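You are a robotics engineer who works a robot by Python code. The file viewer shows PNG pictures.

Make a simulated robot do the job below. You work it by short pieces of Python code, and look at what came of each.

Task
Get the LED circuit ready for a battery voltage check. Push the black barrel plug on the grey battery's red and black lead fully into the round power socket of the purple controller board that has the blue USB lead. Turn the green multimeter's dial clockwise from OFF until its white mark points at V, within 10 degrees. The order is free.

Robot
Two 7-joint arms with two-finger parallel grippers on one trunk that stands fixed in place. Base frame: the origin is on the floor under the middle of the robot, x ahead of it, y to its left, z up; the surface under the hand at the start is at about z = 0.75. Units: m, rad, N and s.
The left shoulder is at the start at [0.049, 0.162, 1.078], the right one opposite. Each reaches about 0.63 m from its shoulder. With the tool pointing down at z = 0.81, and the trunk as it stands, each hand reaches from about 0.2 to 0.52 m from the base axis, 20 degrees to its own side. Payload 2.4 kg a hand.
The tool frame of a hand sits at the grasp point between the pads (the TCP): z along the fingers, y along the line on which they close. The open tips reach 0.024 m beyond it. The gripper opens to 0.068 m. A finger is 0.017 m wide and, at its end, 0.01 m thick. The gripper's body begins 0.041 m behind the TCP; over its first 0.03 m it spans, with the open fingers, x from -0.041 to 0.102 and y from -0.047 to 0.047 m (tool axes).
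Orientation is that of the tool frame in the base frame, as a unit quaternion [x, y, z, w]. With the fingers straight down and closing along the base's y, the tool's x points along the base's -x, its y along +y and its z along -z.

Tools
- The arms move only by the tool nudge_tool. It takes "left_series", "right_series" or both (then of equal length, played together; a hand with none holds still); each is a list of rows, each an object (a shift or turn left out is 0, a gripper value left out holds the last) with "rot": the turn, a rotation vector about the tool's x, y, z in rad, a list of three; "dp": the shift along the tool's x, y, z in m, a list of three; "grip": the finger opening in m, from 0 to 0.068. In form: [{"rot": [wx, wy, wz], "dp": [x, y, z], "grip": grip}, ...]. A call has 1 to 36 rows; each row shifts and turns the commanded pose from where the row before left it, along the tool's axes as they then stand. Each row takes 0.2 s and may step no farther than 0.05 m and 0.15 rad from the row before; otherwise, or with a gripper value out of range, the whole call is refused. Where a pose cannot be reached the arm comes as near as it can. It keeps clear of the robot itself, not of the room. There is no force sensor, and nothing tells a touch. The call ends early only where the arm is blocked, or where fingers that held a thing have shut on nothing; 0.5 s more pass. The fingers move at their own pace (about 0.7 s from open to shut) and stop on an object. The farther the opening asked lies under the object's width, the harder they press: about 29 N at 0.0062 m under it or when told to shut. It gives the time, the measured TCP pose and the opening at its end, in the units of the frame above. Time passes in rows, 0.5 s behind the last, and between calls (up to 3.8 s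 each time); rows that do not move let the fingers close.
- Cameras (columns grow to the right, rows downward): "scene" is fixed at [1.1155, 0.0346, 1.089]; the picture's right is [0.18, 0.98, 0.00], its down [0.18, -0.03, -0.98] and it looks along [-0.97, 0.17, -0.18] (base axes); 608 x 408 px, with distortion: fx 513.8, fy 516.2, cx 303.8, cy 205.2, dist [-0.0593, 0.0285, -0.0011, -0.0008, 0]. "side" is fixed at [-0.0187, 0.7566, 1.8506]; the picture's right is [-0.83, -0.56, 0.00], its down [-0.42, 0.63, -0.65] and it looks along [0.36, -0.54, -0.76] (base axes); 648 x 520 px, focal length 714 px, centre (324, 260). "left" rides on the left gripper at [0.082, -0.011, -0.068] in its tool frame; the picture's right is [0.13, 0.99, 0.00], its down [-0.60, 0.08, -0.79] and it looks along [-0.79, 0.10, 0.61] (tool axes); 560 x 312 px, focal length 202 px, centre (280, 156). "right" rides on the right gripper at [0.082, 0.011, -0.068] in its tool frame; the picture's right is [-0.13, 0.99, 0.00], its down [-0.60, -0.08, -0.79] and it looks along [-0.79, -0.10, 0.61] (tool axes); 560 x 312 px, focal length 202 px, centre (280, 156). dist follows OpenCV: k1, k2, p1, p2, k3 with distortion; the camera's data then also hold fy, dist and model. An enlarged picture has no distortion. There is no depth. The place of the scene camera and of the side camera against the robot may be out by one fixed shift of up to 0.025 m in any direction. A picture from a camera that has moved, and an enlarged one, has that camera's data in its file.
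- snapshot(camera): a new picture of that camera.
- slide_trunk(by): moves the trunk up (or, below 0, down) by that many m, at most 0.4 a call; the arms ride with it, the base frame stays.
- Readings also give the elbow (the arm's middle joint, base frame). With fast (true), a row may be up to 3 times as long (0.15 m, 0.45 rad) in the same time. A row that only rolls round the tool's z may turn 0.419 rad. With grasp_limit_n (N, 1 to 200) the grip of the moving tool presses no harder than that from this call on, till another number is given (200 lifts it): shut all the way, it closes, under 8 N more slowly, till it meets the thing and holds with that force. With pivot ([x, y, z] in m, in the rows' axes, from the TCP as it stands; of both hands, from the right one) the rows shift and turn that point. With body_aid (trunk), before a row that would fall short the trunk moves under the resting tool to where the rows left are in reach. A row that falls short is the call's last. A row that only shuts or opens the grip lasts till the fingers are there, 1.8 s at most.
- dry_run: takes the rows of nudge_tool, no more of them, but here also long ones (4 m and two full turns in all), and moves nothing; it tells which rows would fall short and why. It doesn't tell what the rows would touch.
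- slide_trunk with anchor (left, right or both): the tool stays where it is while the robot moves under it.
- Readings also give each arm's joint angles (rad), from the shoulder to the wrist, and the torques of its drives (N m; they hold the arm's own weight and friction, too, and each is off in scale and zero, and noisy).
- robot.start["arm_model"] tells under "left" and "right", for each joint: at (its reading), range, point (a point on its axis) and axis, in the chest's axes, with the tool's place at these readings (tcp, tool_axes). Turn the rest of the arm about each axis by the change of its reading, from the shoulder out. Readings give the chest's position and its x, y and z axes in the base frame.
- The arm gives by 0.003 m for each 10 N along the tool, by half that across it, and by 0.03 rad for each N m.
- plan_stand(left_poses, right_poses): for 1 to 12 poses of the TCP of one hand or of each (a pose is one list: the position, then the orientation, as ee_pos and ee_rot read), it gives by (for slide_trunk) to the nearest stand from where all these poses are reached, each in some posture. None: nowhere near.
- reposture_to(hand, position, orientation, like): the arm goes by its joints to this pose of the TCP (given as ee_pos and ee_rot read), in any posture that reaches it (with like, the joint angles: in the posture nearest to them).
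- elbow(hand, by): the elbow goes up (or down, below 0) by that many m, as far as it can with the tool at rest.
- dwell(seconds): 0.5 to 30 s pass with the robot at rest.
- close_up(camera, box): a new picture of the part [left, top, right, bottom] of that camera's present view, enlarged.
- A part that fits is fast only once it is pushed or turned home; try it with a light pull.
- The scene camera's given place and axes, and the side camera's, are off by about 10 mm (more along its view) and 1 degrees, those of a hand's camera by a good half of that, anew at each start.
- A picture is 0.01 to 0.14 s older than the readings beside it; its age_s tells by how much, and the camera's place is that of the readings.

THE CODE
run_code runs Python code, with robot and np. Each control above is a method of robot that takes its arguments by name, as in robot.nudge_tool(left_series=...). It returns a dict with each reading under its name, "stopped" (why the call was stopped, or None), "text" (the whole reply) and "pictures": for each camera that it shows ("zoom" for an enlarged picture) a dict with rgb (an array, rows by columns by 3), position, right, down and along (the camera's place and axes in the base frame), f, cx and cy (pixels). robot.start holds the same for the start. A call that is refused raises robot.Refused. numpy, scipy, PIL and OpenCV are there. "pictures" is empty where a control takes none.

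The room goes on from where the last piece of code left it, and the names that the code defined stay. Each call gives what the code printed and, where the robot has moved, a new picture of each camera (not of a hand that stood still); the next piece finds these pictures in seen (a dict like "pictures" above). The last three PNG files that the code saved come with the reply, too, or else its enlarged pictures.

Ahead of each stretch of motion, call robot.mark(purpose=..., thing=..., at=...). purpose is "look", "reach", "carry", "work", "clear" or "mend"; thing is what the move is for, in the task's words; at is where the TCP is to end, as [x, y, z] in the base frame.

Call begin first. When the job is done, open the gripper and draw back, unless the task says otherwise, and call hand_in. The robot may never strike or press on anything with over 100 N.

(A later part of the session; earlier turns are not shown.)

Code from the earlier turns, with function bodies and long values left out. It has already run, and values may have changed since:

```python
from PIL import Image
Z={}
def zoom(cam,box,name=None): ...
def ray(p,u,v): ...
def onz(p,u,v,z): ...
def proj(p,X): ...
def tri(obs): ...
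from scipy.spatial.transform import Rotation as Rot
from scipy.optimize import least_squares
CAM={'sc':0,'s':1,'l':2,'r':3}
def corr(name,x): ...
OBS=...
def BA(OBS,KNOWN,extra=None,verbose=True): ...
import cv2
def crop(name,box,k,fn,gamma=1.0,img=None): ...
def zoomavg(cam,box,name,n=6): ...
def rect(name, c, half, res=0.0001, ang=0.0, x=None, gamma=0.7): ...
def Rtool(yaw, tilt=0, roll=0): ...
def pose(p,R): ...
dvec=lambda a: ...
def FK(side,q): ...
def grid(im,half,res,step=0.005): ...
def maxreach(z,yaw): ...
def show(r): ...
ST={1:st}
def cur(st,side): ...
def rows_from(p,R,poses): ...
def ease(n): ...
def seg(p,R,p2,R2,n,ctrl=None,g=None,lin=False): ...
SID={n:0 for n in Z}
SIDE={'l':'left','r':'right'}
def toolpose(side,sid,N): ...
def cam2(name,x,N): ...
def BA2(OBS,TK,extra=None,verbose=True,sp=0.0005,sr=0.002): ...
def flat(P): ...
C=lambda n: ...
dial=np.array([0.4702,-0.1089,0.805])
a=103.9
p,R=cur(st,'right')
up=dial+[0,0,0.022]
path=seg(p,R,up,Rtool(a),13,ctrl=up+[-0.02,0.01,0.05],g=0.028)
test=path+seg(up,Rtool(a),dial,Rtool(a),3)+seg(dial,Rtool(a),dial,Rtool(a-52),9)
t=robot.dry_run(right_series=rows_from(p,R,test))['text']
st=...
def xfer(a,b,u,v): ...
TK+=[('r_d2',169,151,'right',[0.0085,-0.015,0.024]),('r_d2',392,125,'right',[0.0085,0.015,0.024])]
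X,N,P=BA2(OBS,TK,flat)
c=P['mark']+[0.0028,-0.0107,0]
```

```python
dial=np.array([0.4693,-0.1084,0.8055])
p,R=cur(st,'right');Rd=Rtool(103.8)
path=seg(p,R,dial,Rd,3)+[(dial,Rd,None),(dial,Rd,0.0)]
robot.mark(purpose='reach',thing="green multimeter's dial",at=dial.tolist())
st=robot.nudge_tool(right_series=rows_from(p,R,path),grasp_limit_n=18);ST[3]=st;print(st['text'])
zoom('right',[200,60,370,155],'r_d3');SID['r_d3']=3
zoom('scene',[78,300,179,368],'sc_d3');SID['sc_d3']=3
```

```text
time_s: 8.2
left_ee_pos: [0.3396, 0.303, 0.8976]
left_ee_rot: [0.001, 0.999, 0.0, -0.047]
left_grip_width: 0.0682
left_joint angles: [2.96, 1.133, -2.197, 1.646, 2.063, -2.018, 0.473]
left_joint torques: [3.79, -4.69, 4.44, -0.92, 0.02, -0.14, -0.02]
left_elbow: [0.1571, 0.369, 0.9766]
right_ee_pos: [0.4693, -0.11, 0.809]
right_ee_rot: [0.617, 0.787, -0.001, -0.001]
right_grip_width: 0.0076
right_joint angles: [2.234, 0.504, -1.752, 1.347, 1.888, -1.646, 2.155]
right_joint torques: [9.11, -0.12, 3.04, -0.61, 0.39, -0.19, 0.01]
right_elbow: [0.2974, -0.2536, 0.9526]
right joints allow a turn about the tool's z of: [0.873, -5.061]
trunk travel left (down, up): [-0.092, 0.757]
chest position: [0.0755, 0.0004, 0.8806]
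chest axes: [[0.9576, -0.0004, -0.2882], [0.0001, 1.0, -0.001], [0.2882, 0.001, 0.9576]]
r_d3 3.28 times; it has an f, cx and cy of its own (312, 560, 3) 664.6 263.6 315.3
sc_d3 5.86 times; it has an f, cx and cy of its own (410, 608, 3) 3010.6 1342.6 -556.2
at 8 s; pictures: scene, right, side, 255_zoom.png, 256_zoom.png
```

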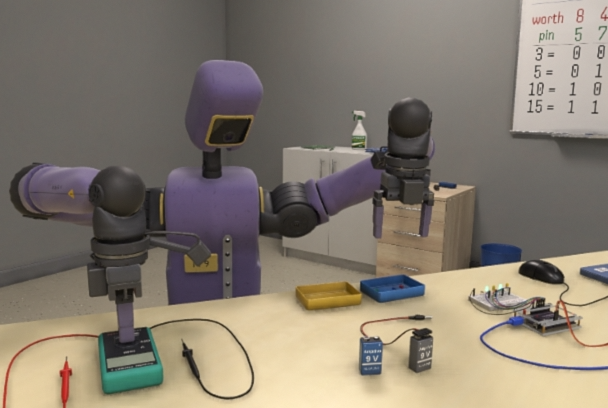

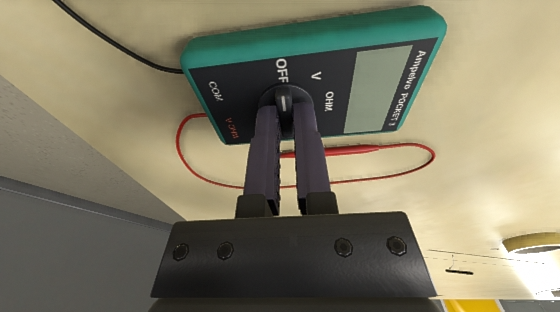

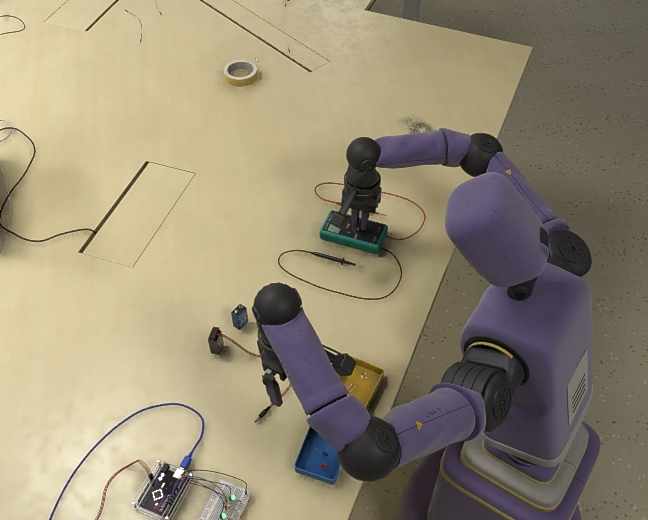

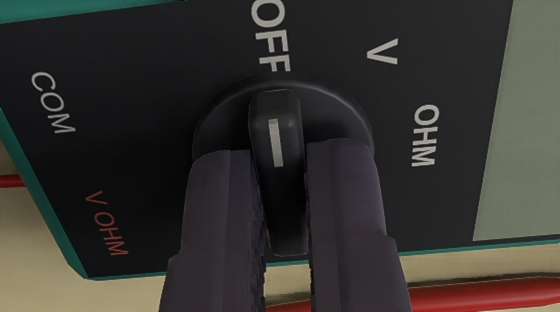

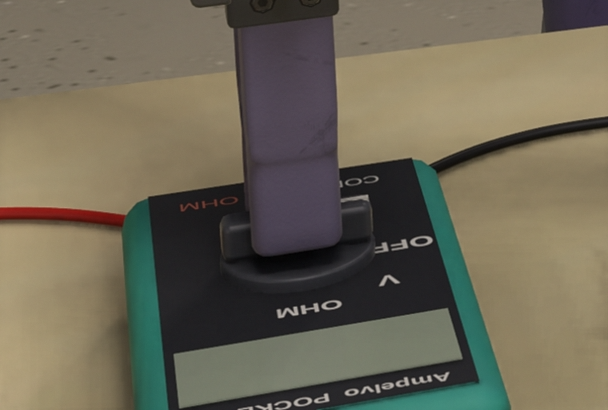

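```python
robot.mark(purpose='work',thing="green multimeter's dial",at=dial.tolist())
s=np.diff(np.r_[0,ease(8)])*np.radians(45)
st=robot.nudge_tool(right_series=[{'rot':[0,0,float(v)]} for v in s]);ST[4]=st;print(st['text'])
zoom('right',[200,55,370,150],'r_d4');SID['r_d4']=4
zoom('scene',[78,300,179,368],'sc_d4');SID['sc_d4']=4
for n in ('r_mm','r_bat1','r_d2','r_d3','r_d4','l_board','l_board1'):
    p,R=cur(ST[SID[n]],SIDE[n[0]]);q=Z[n]
    print(n,q['position'],R.T@(q['position']-p),R.T@q['along'],R.T@q['right'])
```

```text
time_s: 10.1
left_ee_pos: [0.3393, 0.3031, 0.8977]
left_ee_rot: [0.001, 0.999, 0.0, -0.047]
left_grip_width: 0.0682
left_joint angles: [2.96, 1.129, -2.197, 1.641, 2.065, -2.018, 0.469]
left_joint torques: [3.91, -4.96, 4.44, -0.88, -0.01, -0.11, -0.02]
left_elbow: [0.1578, 0.3689, 0.9763]
right_ee_pos: [0.4689, -0.1098, 0.8089]
right_ee_rot: [0.87, 0.493, -0.001, -0.001]
right_grip_width: 0.0075
right_joint angles: [2.281, 0.492, -1.831, 1.342, 1.944, -1.606, 2.918]
right_joint torques: [8.01, -0.95, 2.29, -1.14, 0.09, 0.31, -0.02]
right_elbow: [0.2961, -0.2519, 0.961]
right joints allow a turn about the tool's z of: [0.175, -5.934]
trunk travel left (down, up): [-0.092, 0.757]
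chest position: [0.0745, 0.0007, 0.8798]
chest axes: [[0.9576, -0.0002, -0.288], [-0.0001, 1.0, -0.001], [0.288, 0.001, 0.9576]]
r_d4 3.28 times; it has an f, cx and cy of its own (312, 560, 3) 664.6 263.6 331.7
sc_d4 5.86 times; it has an f, cx and cy of its own (410, 608, 3) 3010.6 1342.6 -556.2
r_mm [ 0.2448 -0.0082  1.1585] [ 0.0836  0.0121 -0.0677] [-0.787  -0.1036  0.6082] [-0.1281  0.9918  0.0031]
r_bat1 [ 0.2452 -0.0075  0.9592] [ 0.0795  0.0116 -0.0691] [-0.7867 -0.1004  0.6091] [-0.1272  0.9919 -0.0008]
r_d2 [ 0.4636 -0.0262  0.8936] [ 0.0821  0.0117 -0.0683] [-0.7863 -0.1037  0.6091] [-0.1292  0.9916  0.002 ]
r_d3 [ 0.4603 -0.0265  0.877 ] [ 0.0833  0.011  -0.068 ] [-0.7855 -0.1031  0.6102] [-0.1297  0.9916  0.0007]
r_d4 [ 0.5205 -0.0442  0.8765] [ 0.0827  0.0104 -0.0677] [-0.7865 -0.1044  0.6087] [-0.13    0.9916  0.002 ]
l_board [0.2301 0.2936 1.1914] [ 0.0838 -0.0098 -0.068 ] [-0.7865  0.1023  0.6091] [0.1297 0.9915 0.001 ]
l_board1 [0.2655 0.2931 0.9753] [ 0.08   -0.0096 -0.0686] [-0.7867  0.1046  0.6084] [0.1321 0.9912 0.0004]
at 10 s; pictures: scene, right, side, 259_zoom.png, 260_zoom.png
```

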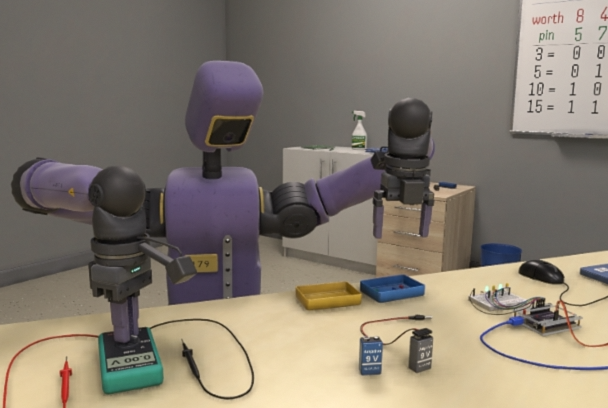

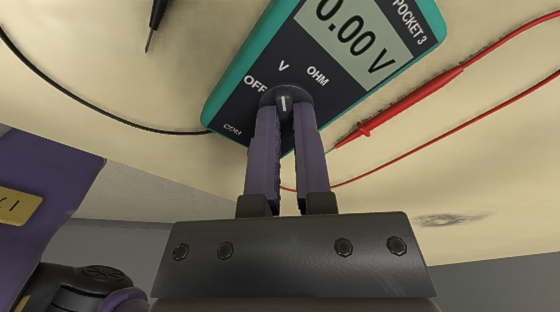

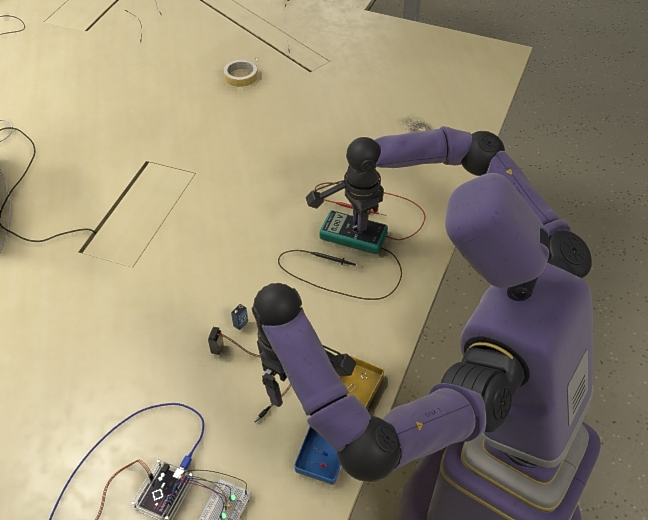

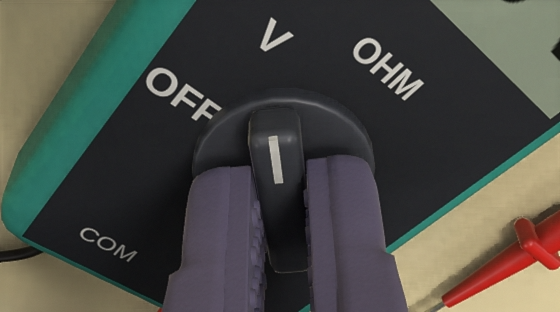

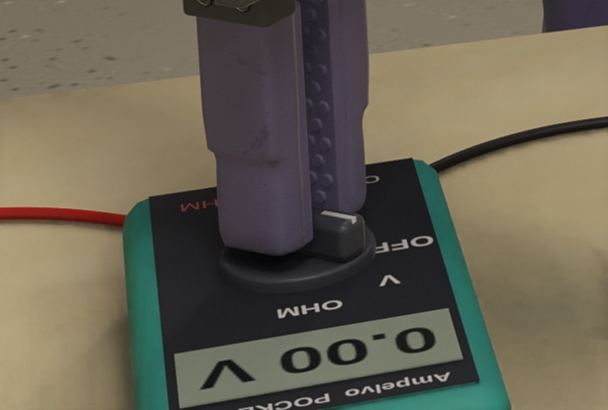

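```python
p,R=cur(st,'right');end=p+[-0.04,-0.03,0.085]
robot.mark(purpose='clear',thing="green multimeter's dial",at=end.tolist())
path=[(p,R,0.028)]+seg(p,R,end,R,5,ctrl=p+[0,0,0.07])
print(robot.dry_run(right_series=rows_from(p,R,path))['text'])
st=robot.nudge_tool(right_series=rows_from(p,R,path));ST[5]=st;print(st['text'])
zoom('side',[305,190,413,276],'s_d5');SID['s_d5']=5
zoom('scene',[80,320,190,400],'sc_d5');SID['sc_d5']=5
Image.fromarray(np.vstack([np.hstack([grid(rect(n,[dial[0],dial[1],z],0.03,0.00012,np.radians(13.9)),0.03,0.00012) for n in ('s_d5','sc_d5')]) for z in (P['V'][2],P['mark'][2])])).save('a.png')
```

```text
every row is in reach
time_s: 12.6
left_ee_pos: [0.3393, 0.303, 0.8978]
left_ee_rot: [0.001, 0.999, 0.0, -0.047]
left_grip_width: 0.0682
left_joint angles: [2.96, 1.131, -2.197, 1.644, 2.065, -2.019, 0.471]
left_joint torques: [3.51, -5.01, 4.41, -1.16, -0.01, -0.1, -0.05]
left_elbow: [0.1581, 0.3738, 0.9756]
right_ee_pos: [0.4275, -0.1392, 0.892]
right_ee_rot: [0.87, 0.493, 0.001, 0.001]
right_grip_width: 0.0286
right_joint angles: [2.574, 0.604, -1.897, 1.436, 2.122, -1.749, 2.897]
right_joint torques: [8.22, -0.65, 3.01, -1.99, 0.03, -0.11, 0.0]
right_elbow: [0.2532, -0.2793, 1.0067]
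right joints allow a turn about the tool's z of: [0.175, -5.934]
trunk travel left (down, up): [-0.092, 0.757]
chest position: [0.0749, 0.0007, 0.88]
chest axes: [[0.9575, -0.0003, -0.2884], [0.0, 1.0, -0.001], [0.2884, 0.0009, 0.9575]]
s_d5 6.00 times; it has an f, cx and cy of its own (520, 648, 3) 4286.1 114.0 422.0
sc_d5 4.97 times; it has an f, cx and cy of its own (410, 608, 3) 2552.1 1153.3 -571.2
at 13 s; pictures: scene, right, side, a.png
```

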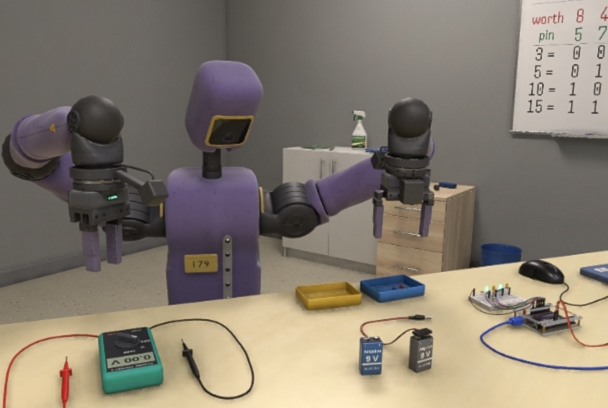

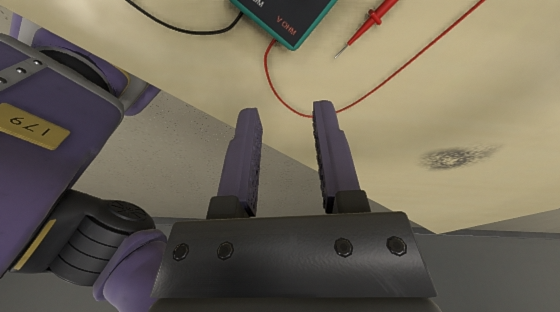

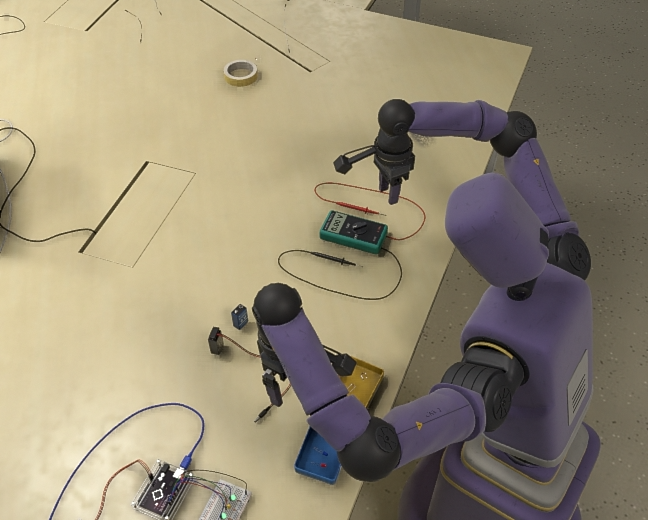

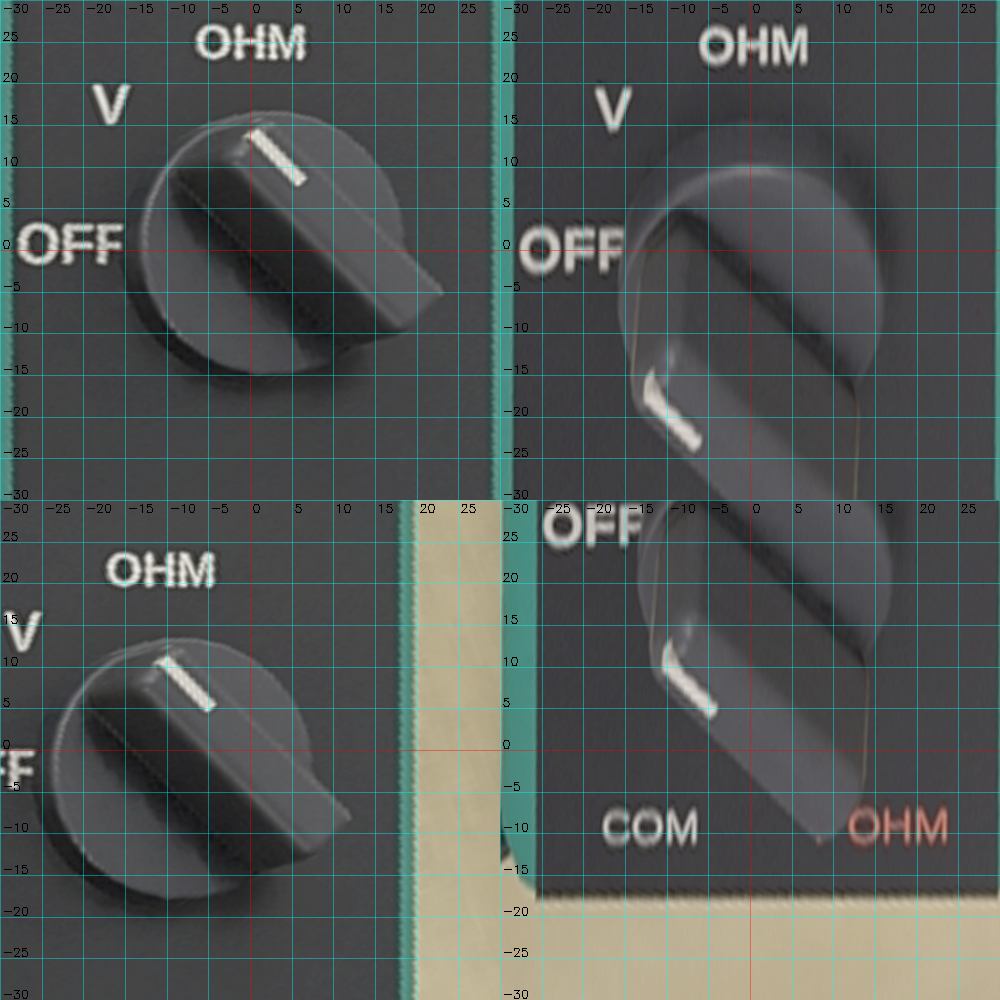

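```python
def gray(im): return cv2.cvtColor(im,cv2.COLOR_RGB2GRAY).astype(np.float32)
def cents(n,pts):
    im=gray(rect(n,[dial[0],dial[1],P['V'][2]],0.05,0.0001,np.radians(13.9),gamma=1));out=[]
    for (a,b,w,h) in pts:
        x0,y0=500+a*10,500-b*10;sub=im[y0-h*10:y0+h*10,x0-w*10:x0+w*10];m=sub>(0.5*sub.max()+0.5*np.median(sub))
        yy,xx=np.nonzero(m);out.append([a-w+xx.mean()/10,b+h-yy.mean()/10])
    return np.array(out).round(2).tolist()
for n in ('r_d2b','r_d3','r_d4','s_d5','sc_d5','r_mm2'):
    print(n,cents(n,[(-17,17,5,5),(0,25,10,5),(-14,-36,9,4)]))
for k in range(6):
    s_=ST[k];t,R,pts=FK('right',s_['right_joint angles']);cR=np.array(ST[1 if k else 0]['chest axes']).T;cp=np.array(ST[1 if k else 0]['chest position'])
    print(k,cp+cR@t,s_['right_ee_pos'])
p,R=cur(st,'left')
pyaw=np.degrees(np.arctan2(*(P['ptip']-P['pend'])[[1,0]]));print(pyaw)
S=P['A']+(np.array([0.4568,0.4821,0.7595])-[0.4694,0.488,0.7672]);byaw=np.degrees(np.arctan2(*(P['C']+P['D']-P['A']-P['B'])[[1,0]]));print(S,byaw)
d=dvec(byaw)
for tilt,roll in ((25,0),(30,0),(35,0),(40,0),(45,0),(35,-5),(40,-5)):
    R0=Rtool(pyaw,tilt);R1=Rtool(byaw,tilt,roll)
    t0=P['ptip']-dvec(pyaw)*0.023-R0[:,2]*0.023;t1=S-d*0.011-R1[:,2]*0.023
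    path=seg(p,R,t0+[0,0,0.03],R0,15)+[(t0,R0)]+seg(t0,R0,t1-d*0.025,R1,8,ctrl=(t0+t1)/2+[0,0,0.04])+[(t1,R1),(t1+d*0.01,R1)]
    print(tilt,roll,robot.dry_run(left_series=rows_from(p,R,path))['text'])
```

```text
r_d2b [[-16.56, 17.45], [0.74, 24.84], [-14.1, -37.27]]
r_d3 [[-17.42, 16.42], [-0.23, 23.75], [-15.11, -38.08]]
r_d4 [[-17.26, 17.2], [0.13, 24.05], [-16.97, -37.18]]
s_d5 [[-16.76, 17.69], [0.36, 25.02], [-13.89, -36.68]]
sc_d5 [[-16.45, 17.12], [0.59, 24.63], [-13.28, -37.7]]
r_mm2 [[-15.76, 17.83], [1.44, 25.18], [-13.15, -36.6]]
0 [ 0.3207 -0.0214  1.0927] [0.3284, -0.0203, 1.0908]
1 [ 0.3215 -0.0212  0.8932] [0.3247, -0.0195, 0.8902]
2 [ 0.4668 -0.1096  0.8297] [0.4718, -0.1085, 0.8251]
3 [ 0.4648 -0.1107  0.8116] [0.4693, -0.11, 0.809]
4 [ 0.4648 -0.1104  0.8119] [0.4689, -0.1098, 0.8089]
5 [ 0.4224 -0.1416  0.8953] [0.4275, -0.1392, 0.892]
83.4492037795463
[0.4577 0.4811 0.76  ] 101.65393361978626
25 0 left hand would fall short: row 4 (row 4: the arm would meet the robot's body; short by 0.003 m and 0.052 rad; another posture of the arm reaches the last pose; with body_aid the robot looks for a place from which the rows are in reach)
30 0 left hand would fall short: row 4 (row 4: the arm would meet the robot's body; short by 0.004 m and 0.052 rad; another posture of the arm reaches the last pose; with body_aid the robot looks for a place from which the rows are in reach)
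35 0 every row is in reach
40 0 every row is in reach
45 0 every row is in reach
35 -5 every row is in reach
40 -5 every row is in reach
at 13 s; pictures: scene, side
```

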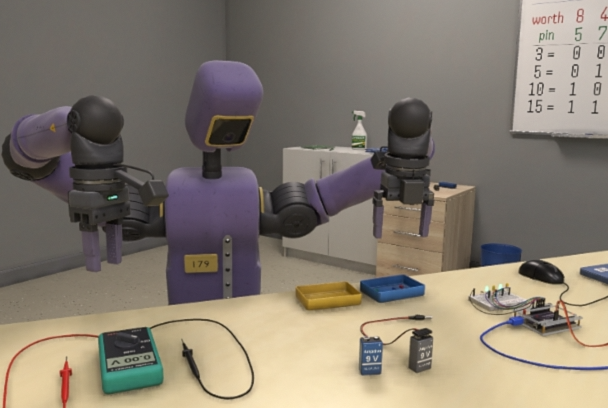

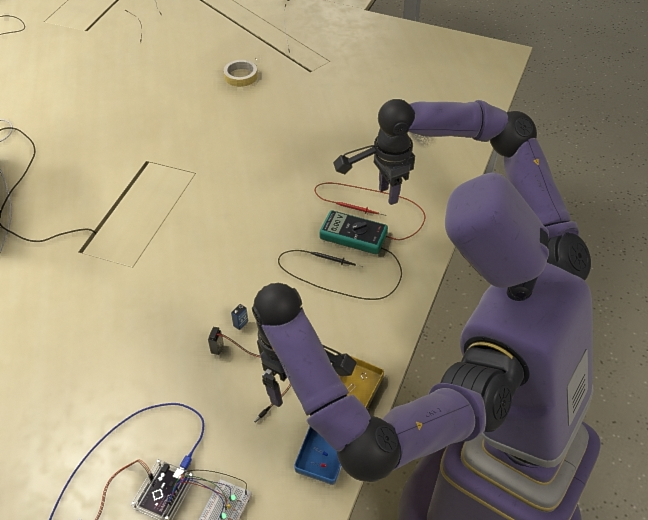

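```python
TILT=35
p,R=cur(st,'left')
R0=Rtool(pyaw,TILT);T0=P['ptip']-dvec(pyaw)*0.0195+[0,0,0.0014];t0=T0-R0[:,2]*0.024
pre=t0+[0,0,0.02]
path=seg(p,R,pre,R0,16,ctrl=pre+[0,0,0.075],g=0.026)
R1=Rtool(byaw,TILT);t1=S-d*0.0085+[0,0,0.0014]-R1[:,2]*0.024
test=path+[(t0,R0)]+seg(t0,R0,t1-d*0.025,R1,8,ctrl=(t0+t1)/2+[0,0,0.04])+[(t1,R1),(t1+d*0.015,R1)]
t=robot.dry_run(left_series=rows_from(p,R,test));print(t['text'],t.keys())
print(max(np.linalg.norm(r['rot']) for r in rows_from(p,R,path)))
if 'every row' in t['text']:
    robot.mark(purpose='reach',thing="black barrel plug",at=pre.tolist())
    st=robot.nudge_tool(left_series=rows_from(p,R,path));ST[6]=st;print(st['text'],pre)
    CMD={6:(pre.copy(),R0.copy())}
    zoom('left',[205,65,345,143],'l_p6');SID['l_p6']=6
    zoom('scene',[365,275,466,343],'sc_p6');SID['sc_p6']=6
    zoom('side',[215,360,323,446],'s_p6');SID['s_p6']=6
```

```text
left hand would fall short: row 4 (row 4: the arm would meet the robot's body; short by 0.003 m and 0.052 rad; another posture of the arm reaches the last pose; with body_aid the robot looks for a place from which the rows are in reach) dict_keys(['stopped', 'text', 'left hand would fall short', 'pictures'])
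0.1356479477590384
at 13 s; pictures: scene, side
```

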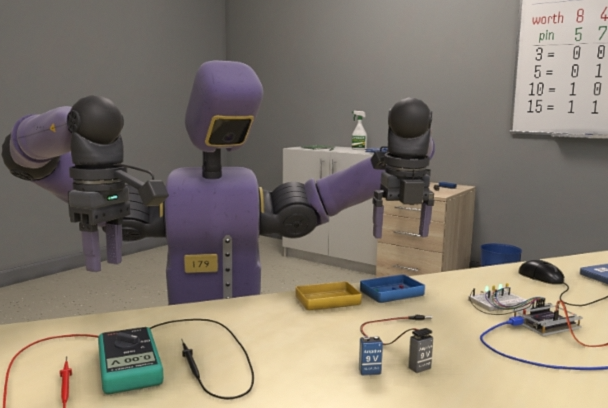

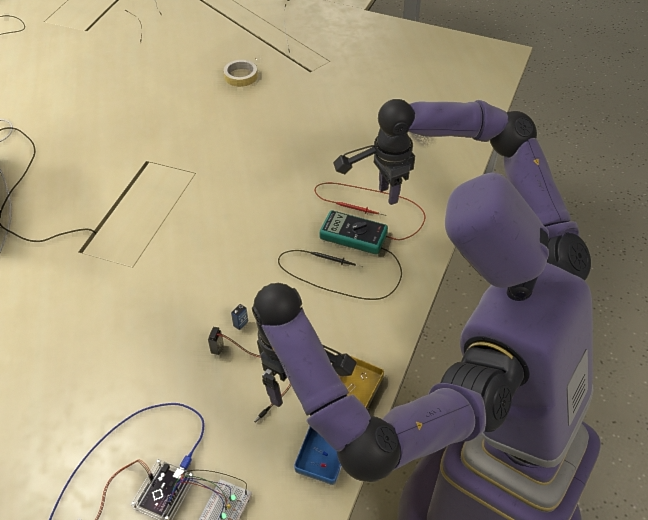

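```python
def mk(lean,ctrl,n=16):
    base=seg(p,R,pre,R0,n,ctrl=pre+np.array(ctrl),g=0.026)
    return [(q,Rot.from_rotvec([0,-np.radians(lean)*np.sin(np.pi*s),0]).as_matrix()@Q,g) for (q,Q,g),s in zip(base,ease(n))]
tail=[(t0,R0)]+seg(t0,R0,t1-d*0.025,R1,8,ctrl=(t0+t1)/2+[0,0,0.04])+[(t1,R1),(t1+d*0.015,R1)]
for lean in (0,5,10,15):
    for ctrl in ([0,0,0.05],[-0.01,0,0.04]):
        path=mk(lean,ctrl)
        print(lean,ctrl,round(max(np.linalg.norm(r['rot']) for r in rows_from(p,R,path)),3),robot.dry_run(left_series=rows_from(p,R,path+tail))['text'][:110])
```

```text
0 [0, 0, 0.05] 0.136 every row is in reach
0 [-0.01, 0, 0.04] 0.136 left hand would fall short: row 5 (row 5: the arm would meet the robot's body; short by 0.009 m and 0.122 rad;
5 [0, 0, 0.05] 0.136 every row is in reach
5 [-0.01, 0, 0.04] 0.136 every row is in reach
10 [0, 0, 0.05] 0.137 every row is in reach
10 [-0.01, 0, 0.04] 0.137 every row is in reach
15 [0, 0, 0.05] 0.14 every row is in reach
15 [-0.01, 0, 0.04] 0.14 every row is in reach
at 13 s; pictures: scene, side
```

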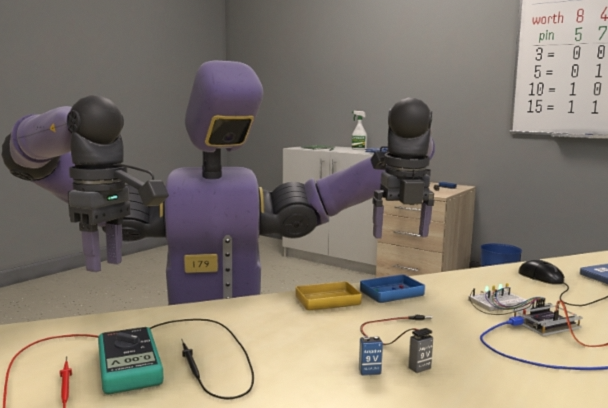

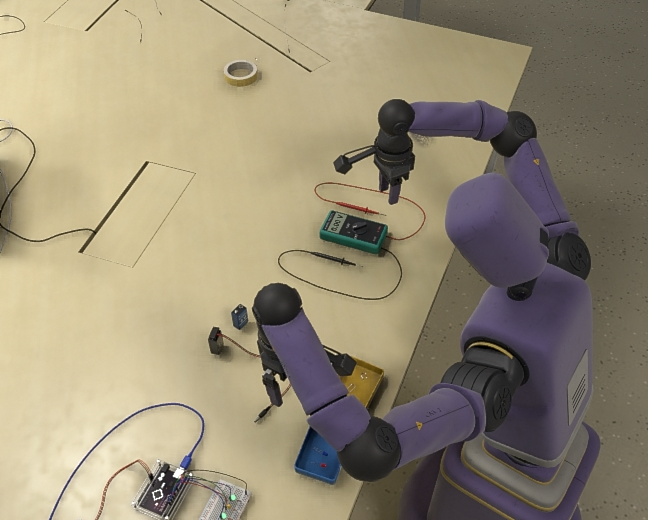

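```python
path=mk(8,[0,0,0.05])
robot.mark(purpose='reach',thing="black barrel plug",at=pre.tolist())
st=robot.nudge_tool(left_series=rows_from(p,R,path));ST[6]=st;print(st['text'],pre)
CMD={6:(pre.copy(),R0.copy())}
zoom('left',[205,45,345,123],'l_p6');SID['l_p6']=6
zoom('scene',[365,275,466,343],'sc_p6');SID['sc_p6']=6
zoom('side',[215,360,323,446],'s_p6');SID['s_p6']=6
```

```text
time_s: 17.1
left_ee_pos: [0.3852, 0.3077, 0.7975]
left_ee_rot: [0.713, 0.634, 0.223, -0.199]
left_grip_width: 0.0254
left_joint angles: [2.609, 1.045, -2.231, 2.012, 1.428, -1.834, -0.894]
left_joint torques: [4.53, -2.85, 4.78, -1.0, -0.4, -0.26, -0.05]
left_elbow: [0.2022, 0.3591, 0.9576]
right_ee_pos: [0.4276, -0.1394, 0.8919]
right_ee_rot: [0.87, 0.493, 0.0, 0.002]
right_grip_width: 0.0286
right_joint angles: [2.576, 0.604, -1.897, 1.436, 2.124, -1.751, 2.899]
right_joint torques: [7.88, -0.91, 2.99, -1.99, 0.03, -0.06, -0.02]
right_elbow: [0.2542, -0.2803, 1.0069]
left joints allow a turn about the tool's z of: [2.094, -3.84]
trunk travel left (down, up): [-0.092, 0.757]
chest position: [0.0761, 0.001, 0.8797]
chest axes: [[0.9573, -0.0002, -0.2891], [0.0, 1.0, -0.0007], [0.2891, 0.0007, 0.9573]] [0.3871 0.3091 0.7954]
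l_p6 4.00 times; it has an f, cx and cy of its own (312, 560, 3) 809.5 300.0 444.0
sc_p6 5.92 times; it has an f, cx and cy of its own (410, 608, 3) 3042.2 -363.2 -412.3
s_p6 6.00 times; it has an f, cx and cy of its own (520, 648, 3) 4286.1 654.0 -598.0
at 17 s; pictures: scene, left, side, 287_zoom.png, 288_zoom.png, 289_zoom.png
```

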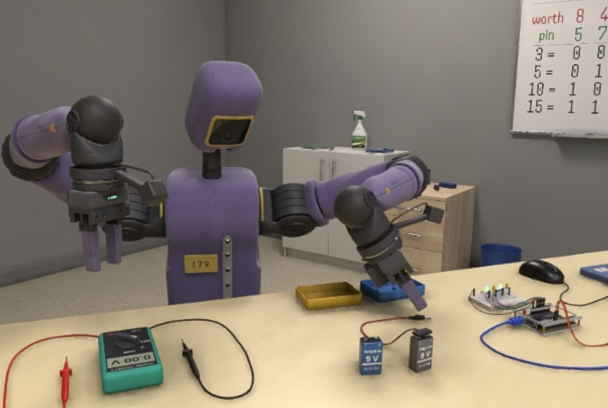

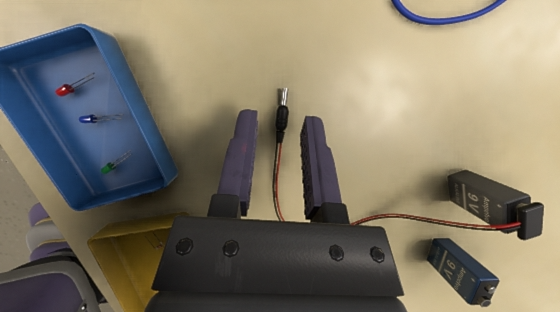

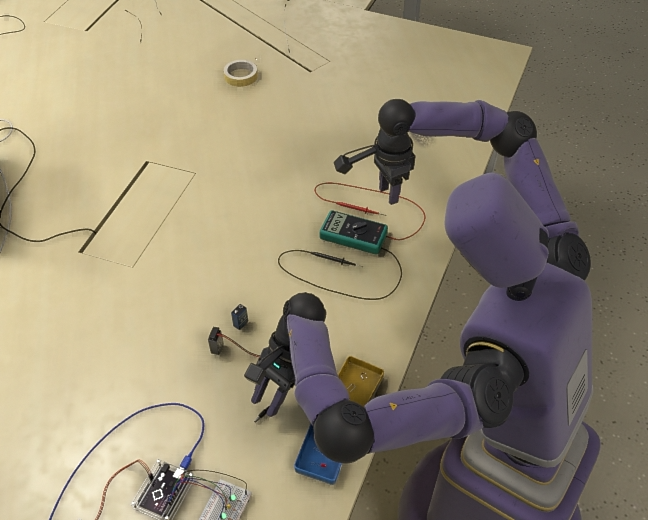

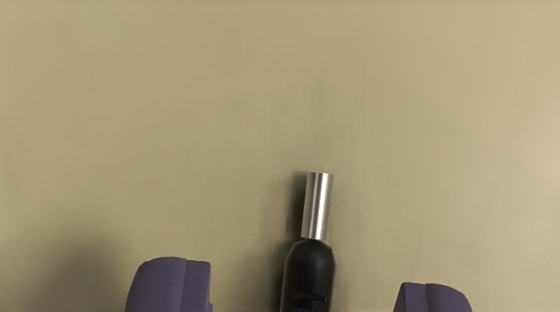

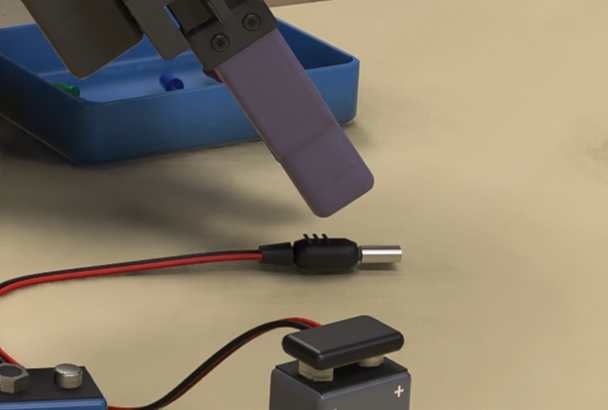

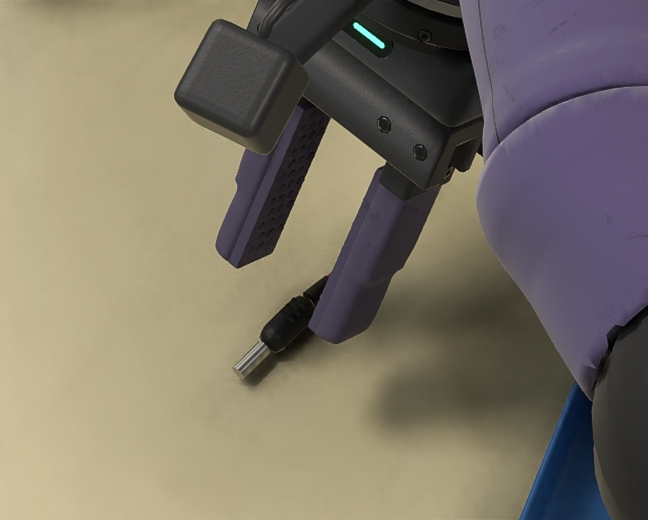

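```python
zoom('left',[236,82,329,134],'l_p6b');SID['l_p6b']=6
zoom('left',[420,255,513,307],'l_bat6');SID['l_bat6']=6
zoom('left',[236,110,329,162],'l_p6c');SID['l_p6c']=6
```

```text
l_p6b 6.00 times; it has an f, cx and cy of its own (312, 560, 3) 1214.2 265.0 444.0
l_bat6 6.00 times; it has an f, cx and cy of its own (312, 560, 3) 1214.2 -839.0 -594.0
l_p6c 6.00 times; it has an f, cx and cy of its own (312, 560, 3) 1214.2 265.0 276.0
at 17 s; pictures: 291_zoom.png, 292_zoom.png, 293_zoom.png
```

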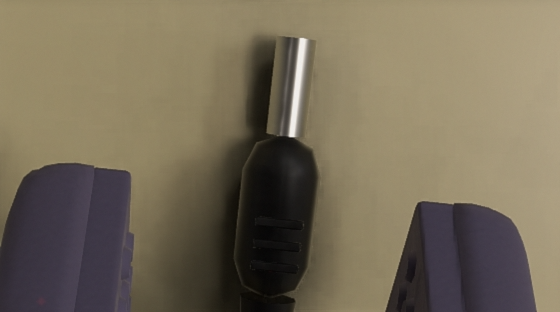

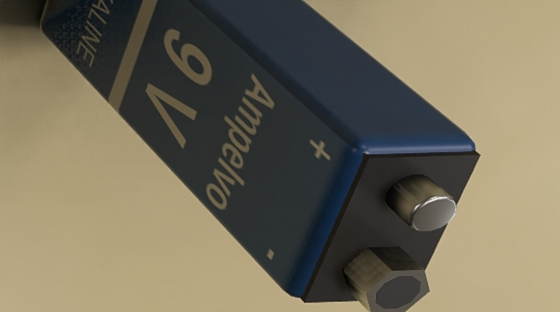

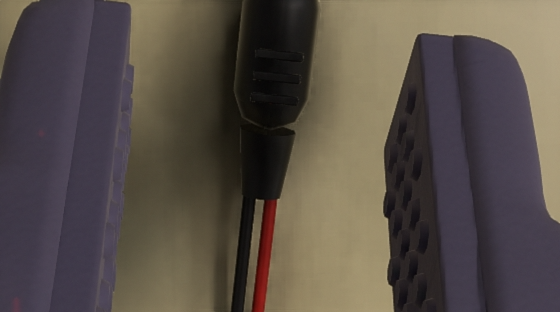

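```python
crop('s_p6',(200,200,400,400),5,'a.png',0.6)
crop('sc_p6',(240,130,420,290),5,'b.png',0.6)
```

```text
at 17 s; pictures: a.png, b.png
```

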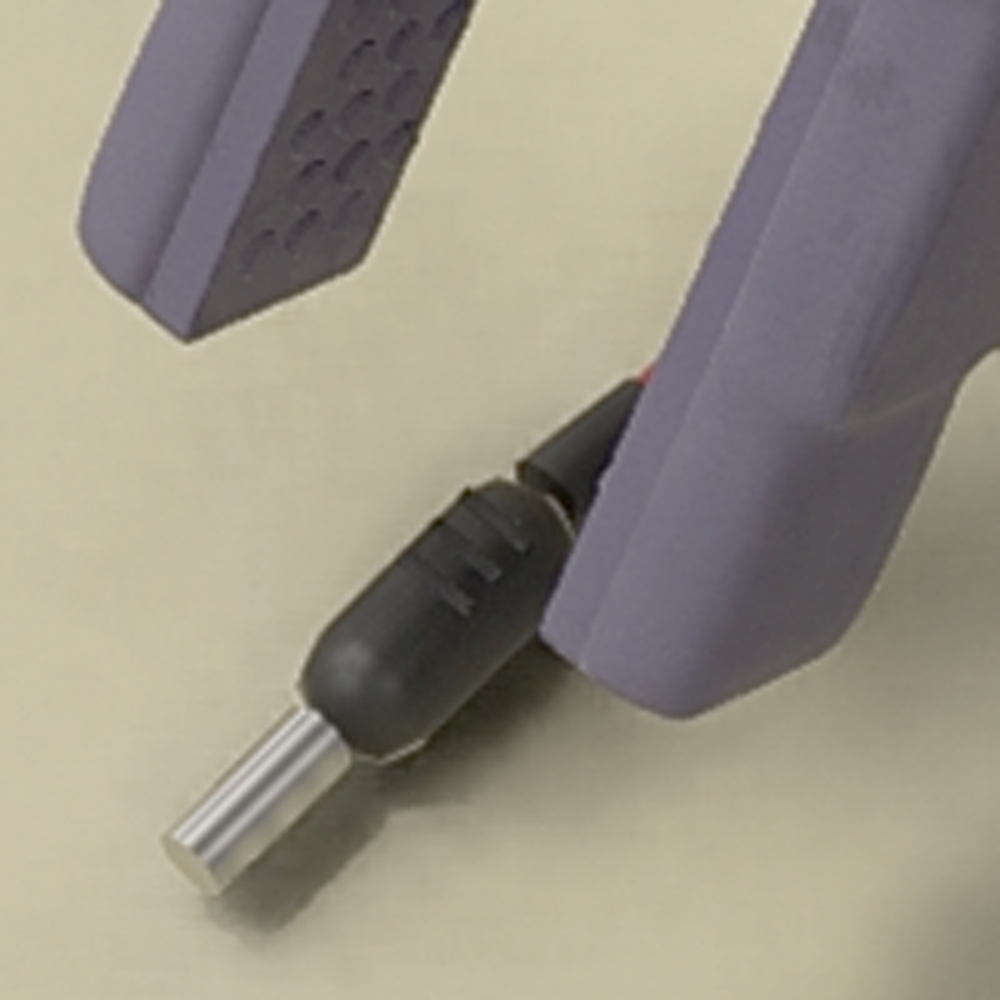

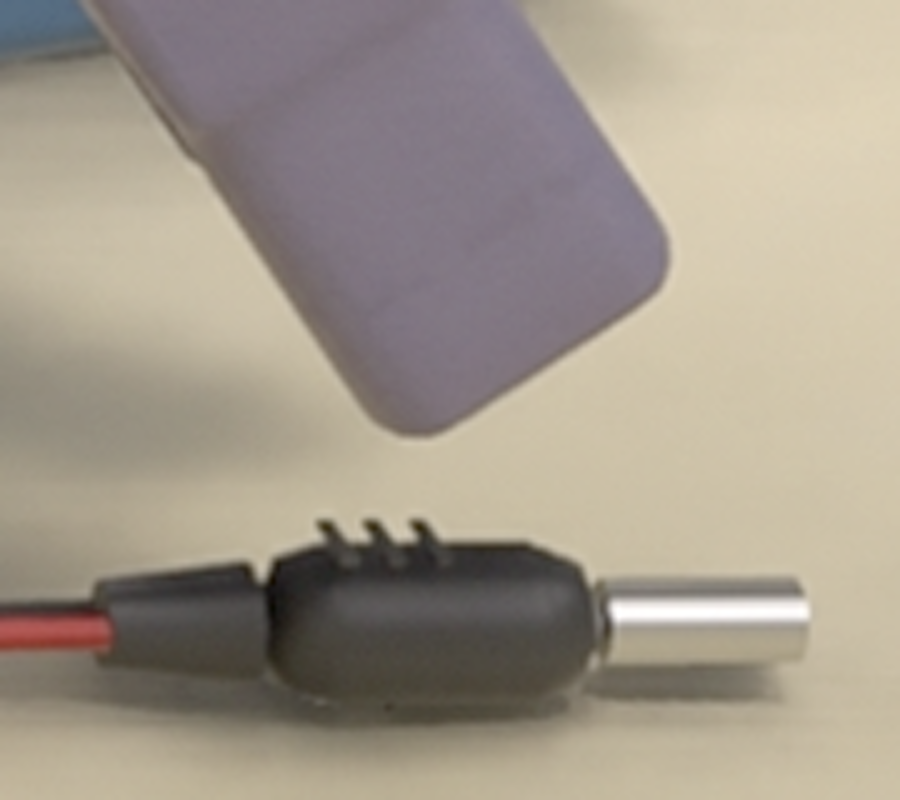

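```python
def mount(side):
    s=-1 if side=='left' else 1
    al=np.array([-0.7865,-0.1035*s,0.6089]);al/=np.linalg.norm(al);rt=np.array([-0.1305*s,0.9915,0]);rt-=al*(rt@al);rt/=np.linalg.norm(rt)
    return np.array([0.082,0.011*s,-0.068]),np.stack([rt,np.cross(al,rt),al],1)
MT={s:mount(s) for s in('left','right')}
def cam3(name,x,TP):
    s=SIDE.get(name.split('_')[0])
    if not s: return corr(name,x)
    i=CAM[name.split('_')[0]];c=x[6*i:6*i+6];p,R=TP[(s,SID[name])];t,M=MT[s]
    R2=R@M@Rot.from_rotvec(c[3:]).as_matrix();q=dict(Z[name]);q.update(position=p+R@(t+M@c[:3]),right=R2[:,0],down=R2[:,1],along=R2[:,2]);return q
def camtool(name):
    s=SIDE[name.split('_')[0]];q=Z[name];t,M=MT[s];R=np.stack([q['right'],q['down'],q['along']],1)@M.T;R=Rot.from_matrix(R).as_matrix();return q['position']-R@t,R
# finger features: (picture,u,v,side,kind,sx,sy)
FO=[('sc_lf',417,333,'left','c',-1,1),('sc_lf',166,329,'left','c',-1,-1),('sc_lf',392,333,'left','c',1,1),
('sc_rf',161,352,'right','c',-1,-1),('sc_rf',449,357,'right','c',-1,1),('s_rf',359,226,'right','c',-1,-1),('s_rf',412,246,'right','c',1,-1),
('sc_lf1',421,339,'left','c',-1,1),('sc_lf1',176,346,'left','c',-1,-1),('sc_rf1',166,340,'right','c',-1,-1),('sc_rf1',442,332,'right','c',-1,1),('s_rf1',627,317,'right','c',1,-1),
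('r_d2',169,151,'right','c',1,-1),('r_d2',392,125,'right','c',1,1),
('s_p6',237.2,268.6,'left','c',1,1),('s_p6',272,253,'left','c',-1,1),('s_p6',307.6,326.6,'left','c',1,-1),
('l_p6b',131,171,'left','c',1,-1),('l_p6b',419,201,'left','c',1,1),('l_p6c',385,148,'left','c',-1,1),('sc_p6',349.2,202.2,'left','o',0,1)]
OBS['ptip']=[('l_plug',404,158),('l_plug1',402,176),('s_p6',238.2,372.8),('sc_p6',399.6,253.1),('l_p6b',297,39)]
OBS['pend']=[('l_plug',290,127),('l_plug1',220,137),('s_plug',333,280),('sc_p6',260.2,253.6),('l_p6c',261,198)]
OBS['hex'].append(('l_bat6',399,292));OBS['rnd'].append(('l_bat6',434,214))
def fpt(kind,sx,sy,w,F):
    if kind=='c': return np.array([sx*F[0],sy*(w/2+F[1]),F[2]])
    return np.array([0,sy*(w/2+F[3]),F[2]])
def BA3(OBS,FO,extra=None,verbose=True,showp=None):
    names=list(OBS);pics=sorted(set([o[0] for k in names for o in OBS[k]]+[k[0] for k in FO]))
    hp={(SIDE[n.split('_')[0]],SID[n]):n for n in pics if n.split('_')[0] in SIDE}
    keys=sorted(set(list(hp)+[(k[3],SID[k[0]]) for k in FO]))
    o=28+7*len(keys);F0=np.array([0.008,0.0008,0.024,0.009])
    x0=np.concatenate([X,np.zeros(o-24)]+[P[k] if k in P else tri([(corr(n,X),u,v) for n,u,v in OBS[k]])[0] for k in names])
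    sig=np.array([.017]*3+[.015]*3+[.017]*3+[.015]*3+([.004]*3+[.008]*3)*2+[.001,.0005,.0003,.001]+([.001]*3+[.002]*3+[.0003])*len(keys))
    RD={k:cur(ST[k[1]],k[0]) for k in keys};CT={k:camtool(n) for k,n in hp.items()}
    def unpack(x):
        TP={};W={}
        for i,k in enumerate(keys):
            e=x[28+7*i:35+7*i];TP[k]=(RD[k][0]+e[:3],Rot.from_rotvec(e[3:6]).as_matrix()@RD[k][1]);W[k]=ST[k[1]][k[0]+'_grip_width']+e[6]
        return TP,W,{k:x[o+3*i:o+3+3*i] for i,k in enumerate(names)},F0+x[24:28]
    def res(x,rep=False):
        TP,W,Pp,F=unpack(x);Cc={n:cam3(n,x,TP) for n in pics};r=[x[:o]/sig]
        for k,(p,R) in CT.items(): r+=[(TP[k][0]-p)/0.001,Rot.from_matrix(TP[k][1]@R.T).as_rotvec()/0.002]
        for k in names:
            for n,u,v in OBS[k]:
                e=proj(Cc[n],Pp[k])-[u,v];r.append(e/0.7)
                if rep and np.abs(e).max()>1.0: print('  res',k,n,e.round(1))
        for n,u,v,s,kind,sx,sy in FO:
            k=(s,SID[n]);p,R=TP[k];e=proj(Cc[n],p+R@fpt(kind,sx,sy,W[k],F))-[u,v];r.append(e/1.3)
            if rep and np.abs(e).max()>1.5: print('  res',n,kind,sx,sy,e.round(1))
        if extra: r.append(extra(Pp))
        return np.concatenate(r)
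    s=least_squares(res,x0,x_scale=0.01,method='lm');TP,W,Pp,F=unpack(s.x)
    cov=np.linalg.inv(s.jac.T@s.jac);sd=np.sqrt(np.diag(cov));BA3.cov=cov;BA3.idx={k:o+3*i for i,k in enumerate(names)}
    if verbose:
        print('cost',s.cost,len(s.fun)-len(s.x));print(s.x[:24].reshape(4,6));print('F',F)
        for i,k in enumerate(keys): print(k,TP[k][0],'read-true',RD[k][0]-TP[k][0],'cam-true',CT[k][0]-TP[k][0] if k in CT else '',s.x[31+7*i:34+7*i],round(W[k],4))
        for i,k in enumerate(names):
            if showp is None or k in showp: print(k,Pp[k],sd[o+3*i:o+3+3*i])
        res(s.x,True)
    return s.x[:24],TP,Pp,F
X,TP,P,F=BA3(OBS,FO,flat)
C=lambda n:cam3(n,X,TP)
```

```text
cost 55.701746093791954 165
[[-0.0259  0.0129  0.0021 -0.0051 -0.0063 -0.015 ]
 [ 0.0048 -0.002   0.014  -0.0085 -0.0018 -0.0053]
 [ 0.0018 -0.0035  0.0017 -0.002  -0.0141 -0.0039]
 [-0.0034  0.0001  0.0076  0.0004 -0.0029 -0.0011]]
F [0.008  0.0008 0.024  0.009 ]
('left', 0) [0.3138 0.3038 1.1238] read-true [ 0.0001 -0.0004 -0.0004] cam-true [-0.0017  0.0006 -0.0004] [-0.0005 -0.0003 -0.0007] 0.0682
('left', 1) [0.3396 0.3032 0.8996] read-true [-0.0007 -0.0007 -0.    ] cam-true [0.0013 0.0009 0.0005] [-0.0003 -0.0003  0.0017] 0.0681
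('left', 6) [0.3853 0.3091 0.797 ] read-true [-0.0001 -0.0014  0.0005] cam-true [0.0009 0.0009 0.0005] [ 0.0004  0.0007 -0.0009] 0.0255
('right', 0) [ 0.3268 -0.0192  1.0904] read-true [ 0.0016 -0.0011  0.0004] cam-true [ 0.     -0.      0.0002] [-0.002   0.0001  0.0012] 0.0678
('right', 1) [ 0.3263 -0.0194  0.8917] read-true [-0.0016 -0.0001 -0.0015] cam-true [ 0.001   0.0008 -0.0004] [ 0.0009 -0.0003  0.0017] 0.0679
('right', 2) [ 0.4725 -0.1086  0.825 ] read-true [-0.0007  0.0001  0.0001] cam-true [-0.0001  0.0003  0.0004] [0.0001 0.0013 0.0009] 0.0282
A [0.4713 0.4871 0.7682] [0.0007 0.0006 0.0006]
B [0.4138 0.4753 0.7681] [0.0006 0.0006 0.0006]
C [0.4565 0.5594 0.7683] [0.0007 0.0007 0.0007]
D [0.399  0.5474 0.7682] [0.0007 0.0007 0.0006]
ptip [0.3919 0.3424 0.7548] [0.0005 0.0004 0.0006]
pend [0.3874 0.3049 0.7551] [0.0005 0.0004 0.0006]
hex [0.5363 0.1902 0.7981] [0.0005 0.0004 0.0006]
rnd [0.5369 0.2029 0.798 ] [0.0005 0.0004 0.0006]
V [ 0.483  -0.0878  0.7772] [0.0005 0.0005 0.0006]
OHM [ 0.494  -0.1026  0.7773] [0.0006 0.0005 0.0006]
COM [ 0.4305 -0.103   0.7772] [0.0005 0.0005 0.0006]
mark [ 0.4673 -0.0976  0.7894] [0.0005 0.0005 0.0006]
bprobe [ 0.4177 -0.0437  0.7555] [0.0005 0.0005 0.0006]
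rprobe [ 0.4528 -0.1893  0.7559] [0.0007 0.0008 0.001 ]
  res pend s_plug [-1.4  0. ]
  res mark r_mm2 [ 0.3 -2. ]
  res mark s_mm [-0.2 -1.2]
  res rprobe r_mm2 [0.  1.5]
  res rprobe s_mm [1.3 1.1]
  res s_rf c -1 -1 [ 0.4 -1.9]
at 17 s; pictures: none, as the robot has not moved
```

```python
pyaw=np.degrees(np.arctan2(*(P['ptip']-P['pend'])[[1,0]]));print(pyaw)
p,R=TP[('left',6)];R0=Rtool(pyaw,TILT)
T0=P['ptip']-dvec(pyaw)*0.0195;T0[2]=0.7563;t0=T0-R0[:,2]*0.024
print(t0,t0-p)
robot.mark(purpose='reach',thing="black barrel plug",at=t0.tolist())
st=robot.nudge_tool(left_series=rows_from(p,R,seg(p,R,t0,R0,4)));ST[7]=st;print(st['text']);CMD[7]=(t0.copy(),R0.copy())
def zs(cam,box,name,sid): zoom(cam,box,name);SID[name]=sid
zs('left',[236,90,329,142],'l_p7',7)
zs('scene',[365,275,466,343],'sc_p7',7)
zs('side',[215,360,323,446],'s_p7',7)
crop('l_p7',(0,0,560,312),2,'a.png',0.6);crop('s_p7',(180,220,380,420),5,'b.png',0.6);crop('sc_p7',(240,170,420,330),5,'c.png',0.6)
```

```text
83.21815311806587
[0.3879 0.3094 0.776 ] [ 0.0026  0.0003 -0.0211]
time_s: 18.3
left_ee_pos: [0.3882, 0.3078, 0.776]
left_ee_rot: [0.712, 0.633, 0.225, -0.203]
left_grip_width: 0.0254
left_joint angles: [2.545, 1.035, -2.246, 2.016, 1.384, -1.791, -0.853]
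left_joint torques: [4.97, -2.45, 4.8, -0.69, -0.41, -0.29, -0.03]
left_elbow: [0.2072, 0.3591, 0.9481]
right_ee_pos: [0.4277, -0.1394, 0.8919]
right_ee_rot: [0.87, 0.493, 0.0, 0.002]
right_grip_width: 0.0286
right_joint angles: [2.576, 0.604, -1.897, 1.436, 2.124, -1.751, 2.899]
right_joint torques: [8.27, -0.81, 3.0, -1.99, 0.03, -0.06, 0.0]
right_elbow: [0.2542, -0.2803, 1.0069]
left joints allow a turn about the tool's z of: [2.094, -3.84]
trunk travel left (down, up): [-0.092, 0.757]
chest position: [0.0762, 0.0009, 0.8797]
chest axes: [[0.9573, -0.0002, -0.2893], [0.0, 1.0, -0.0007], [0.2893, 0.0007, 0.9573]]
l_p7 6.00 times; it has an f, cx and cy of its own (312, 560, 3) 1214.2 265.0 396.0
sc_p7 5.92 times; it has an f, cx and cy of its own (410, 608, 3) 3042.2 -363.2 -412.3
s_p7 6.00 times; it has an f, cx and cy of its own (520, 648, 3) 4286.1 654.0 -598.0
at 18 s; pictures: scene, left, side, a.png, b.png, c.png
```

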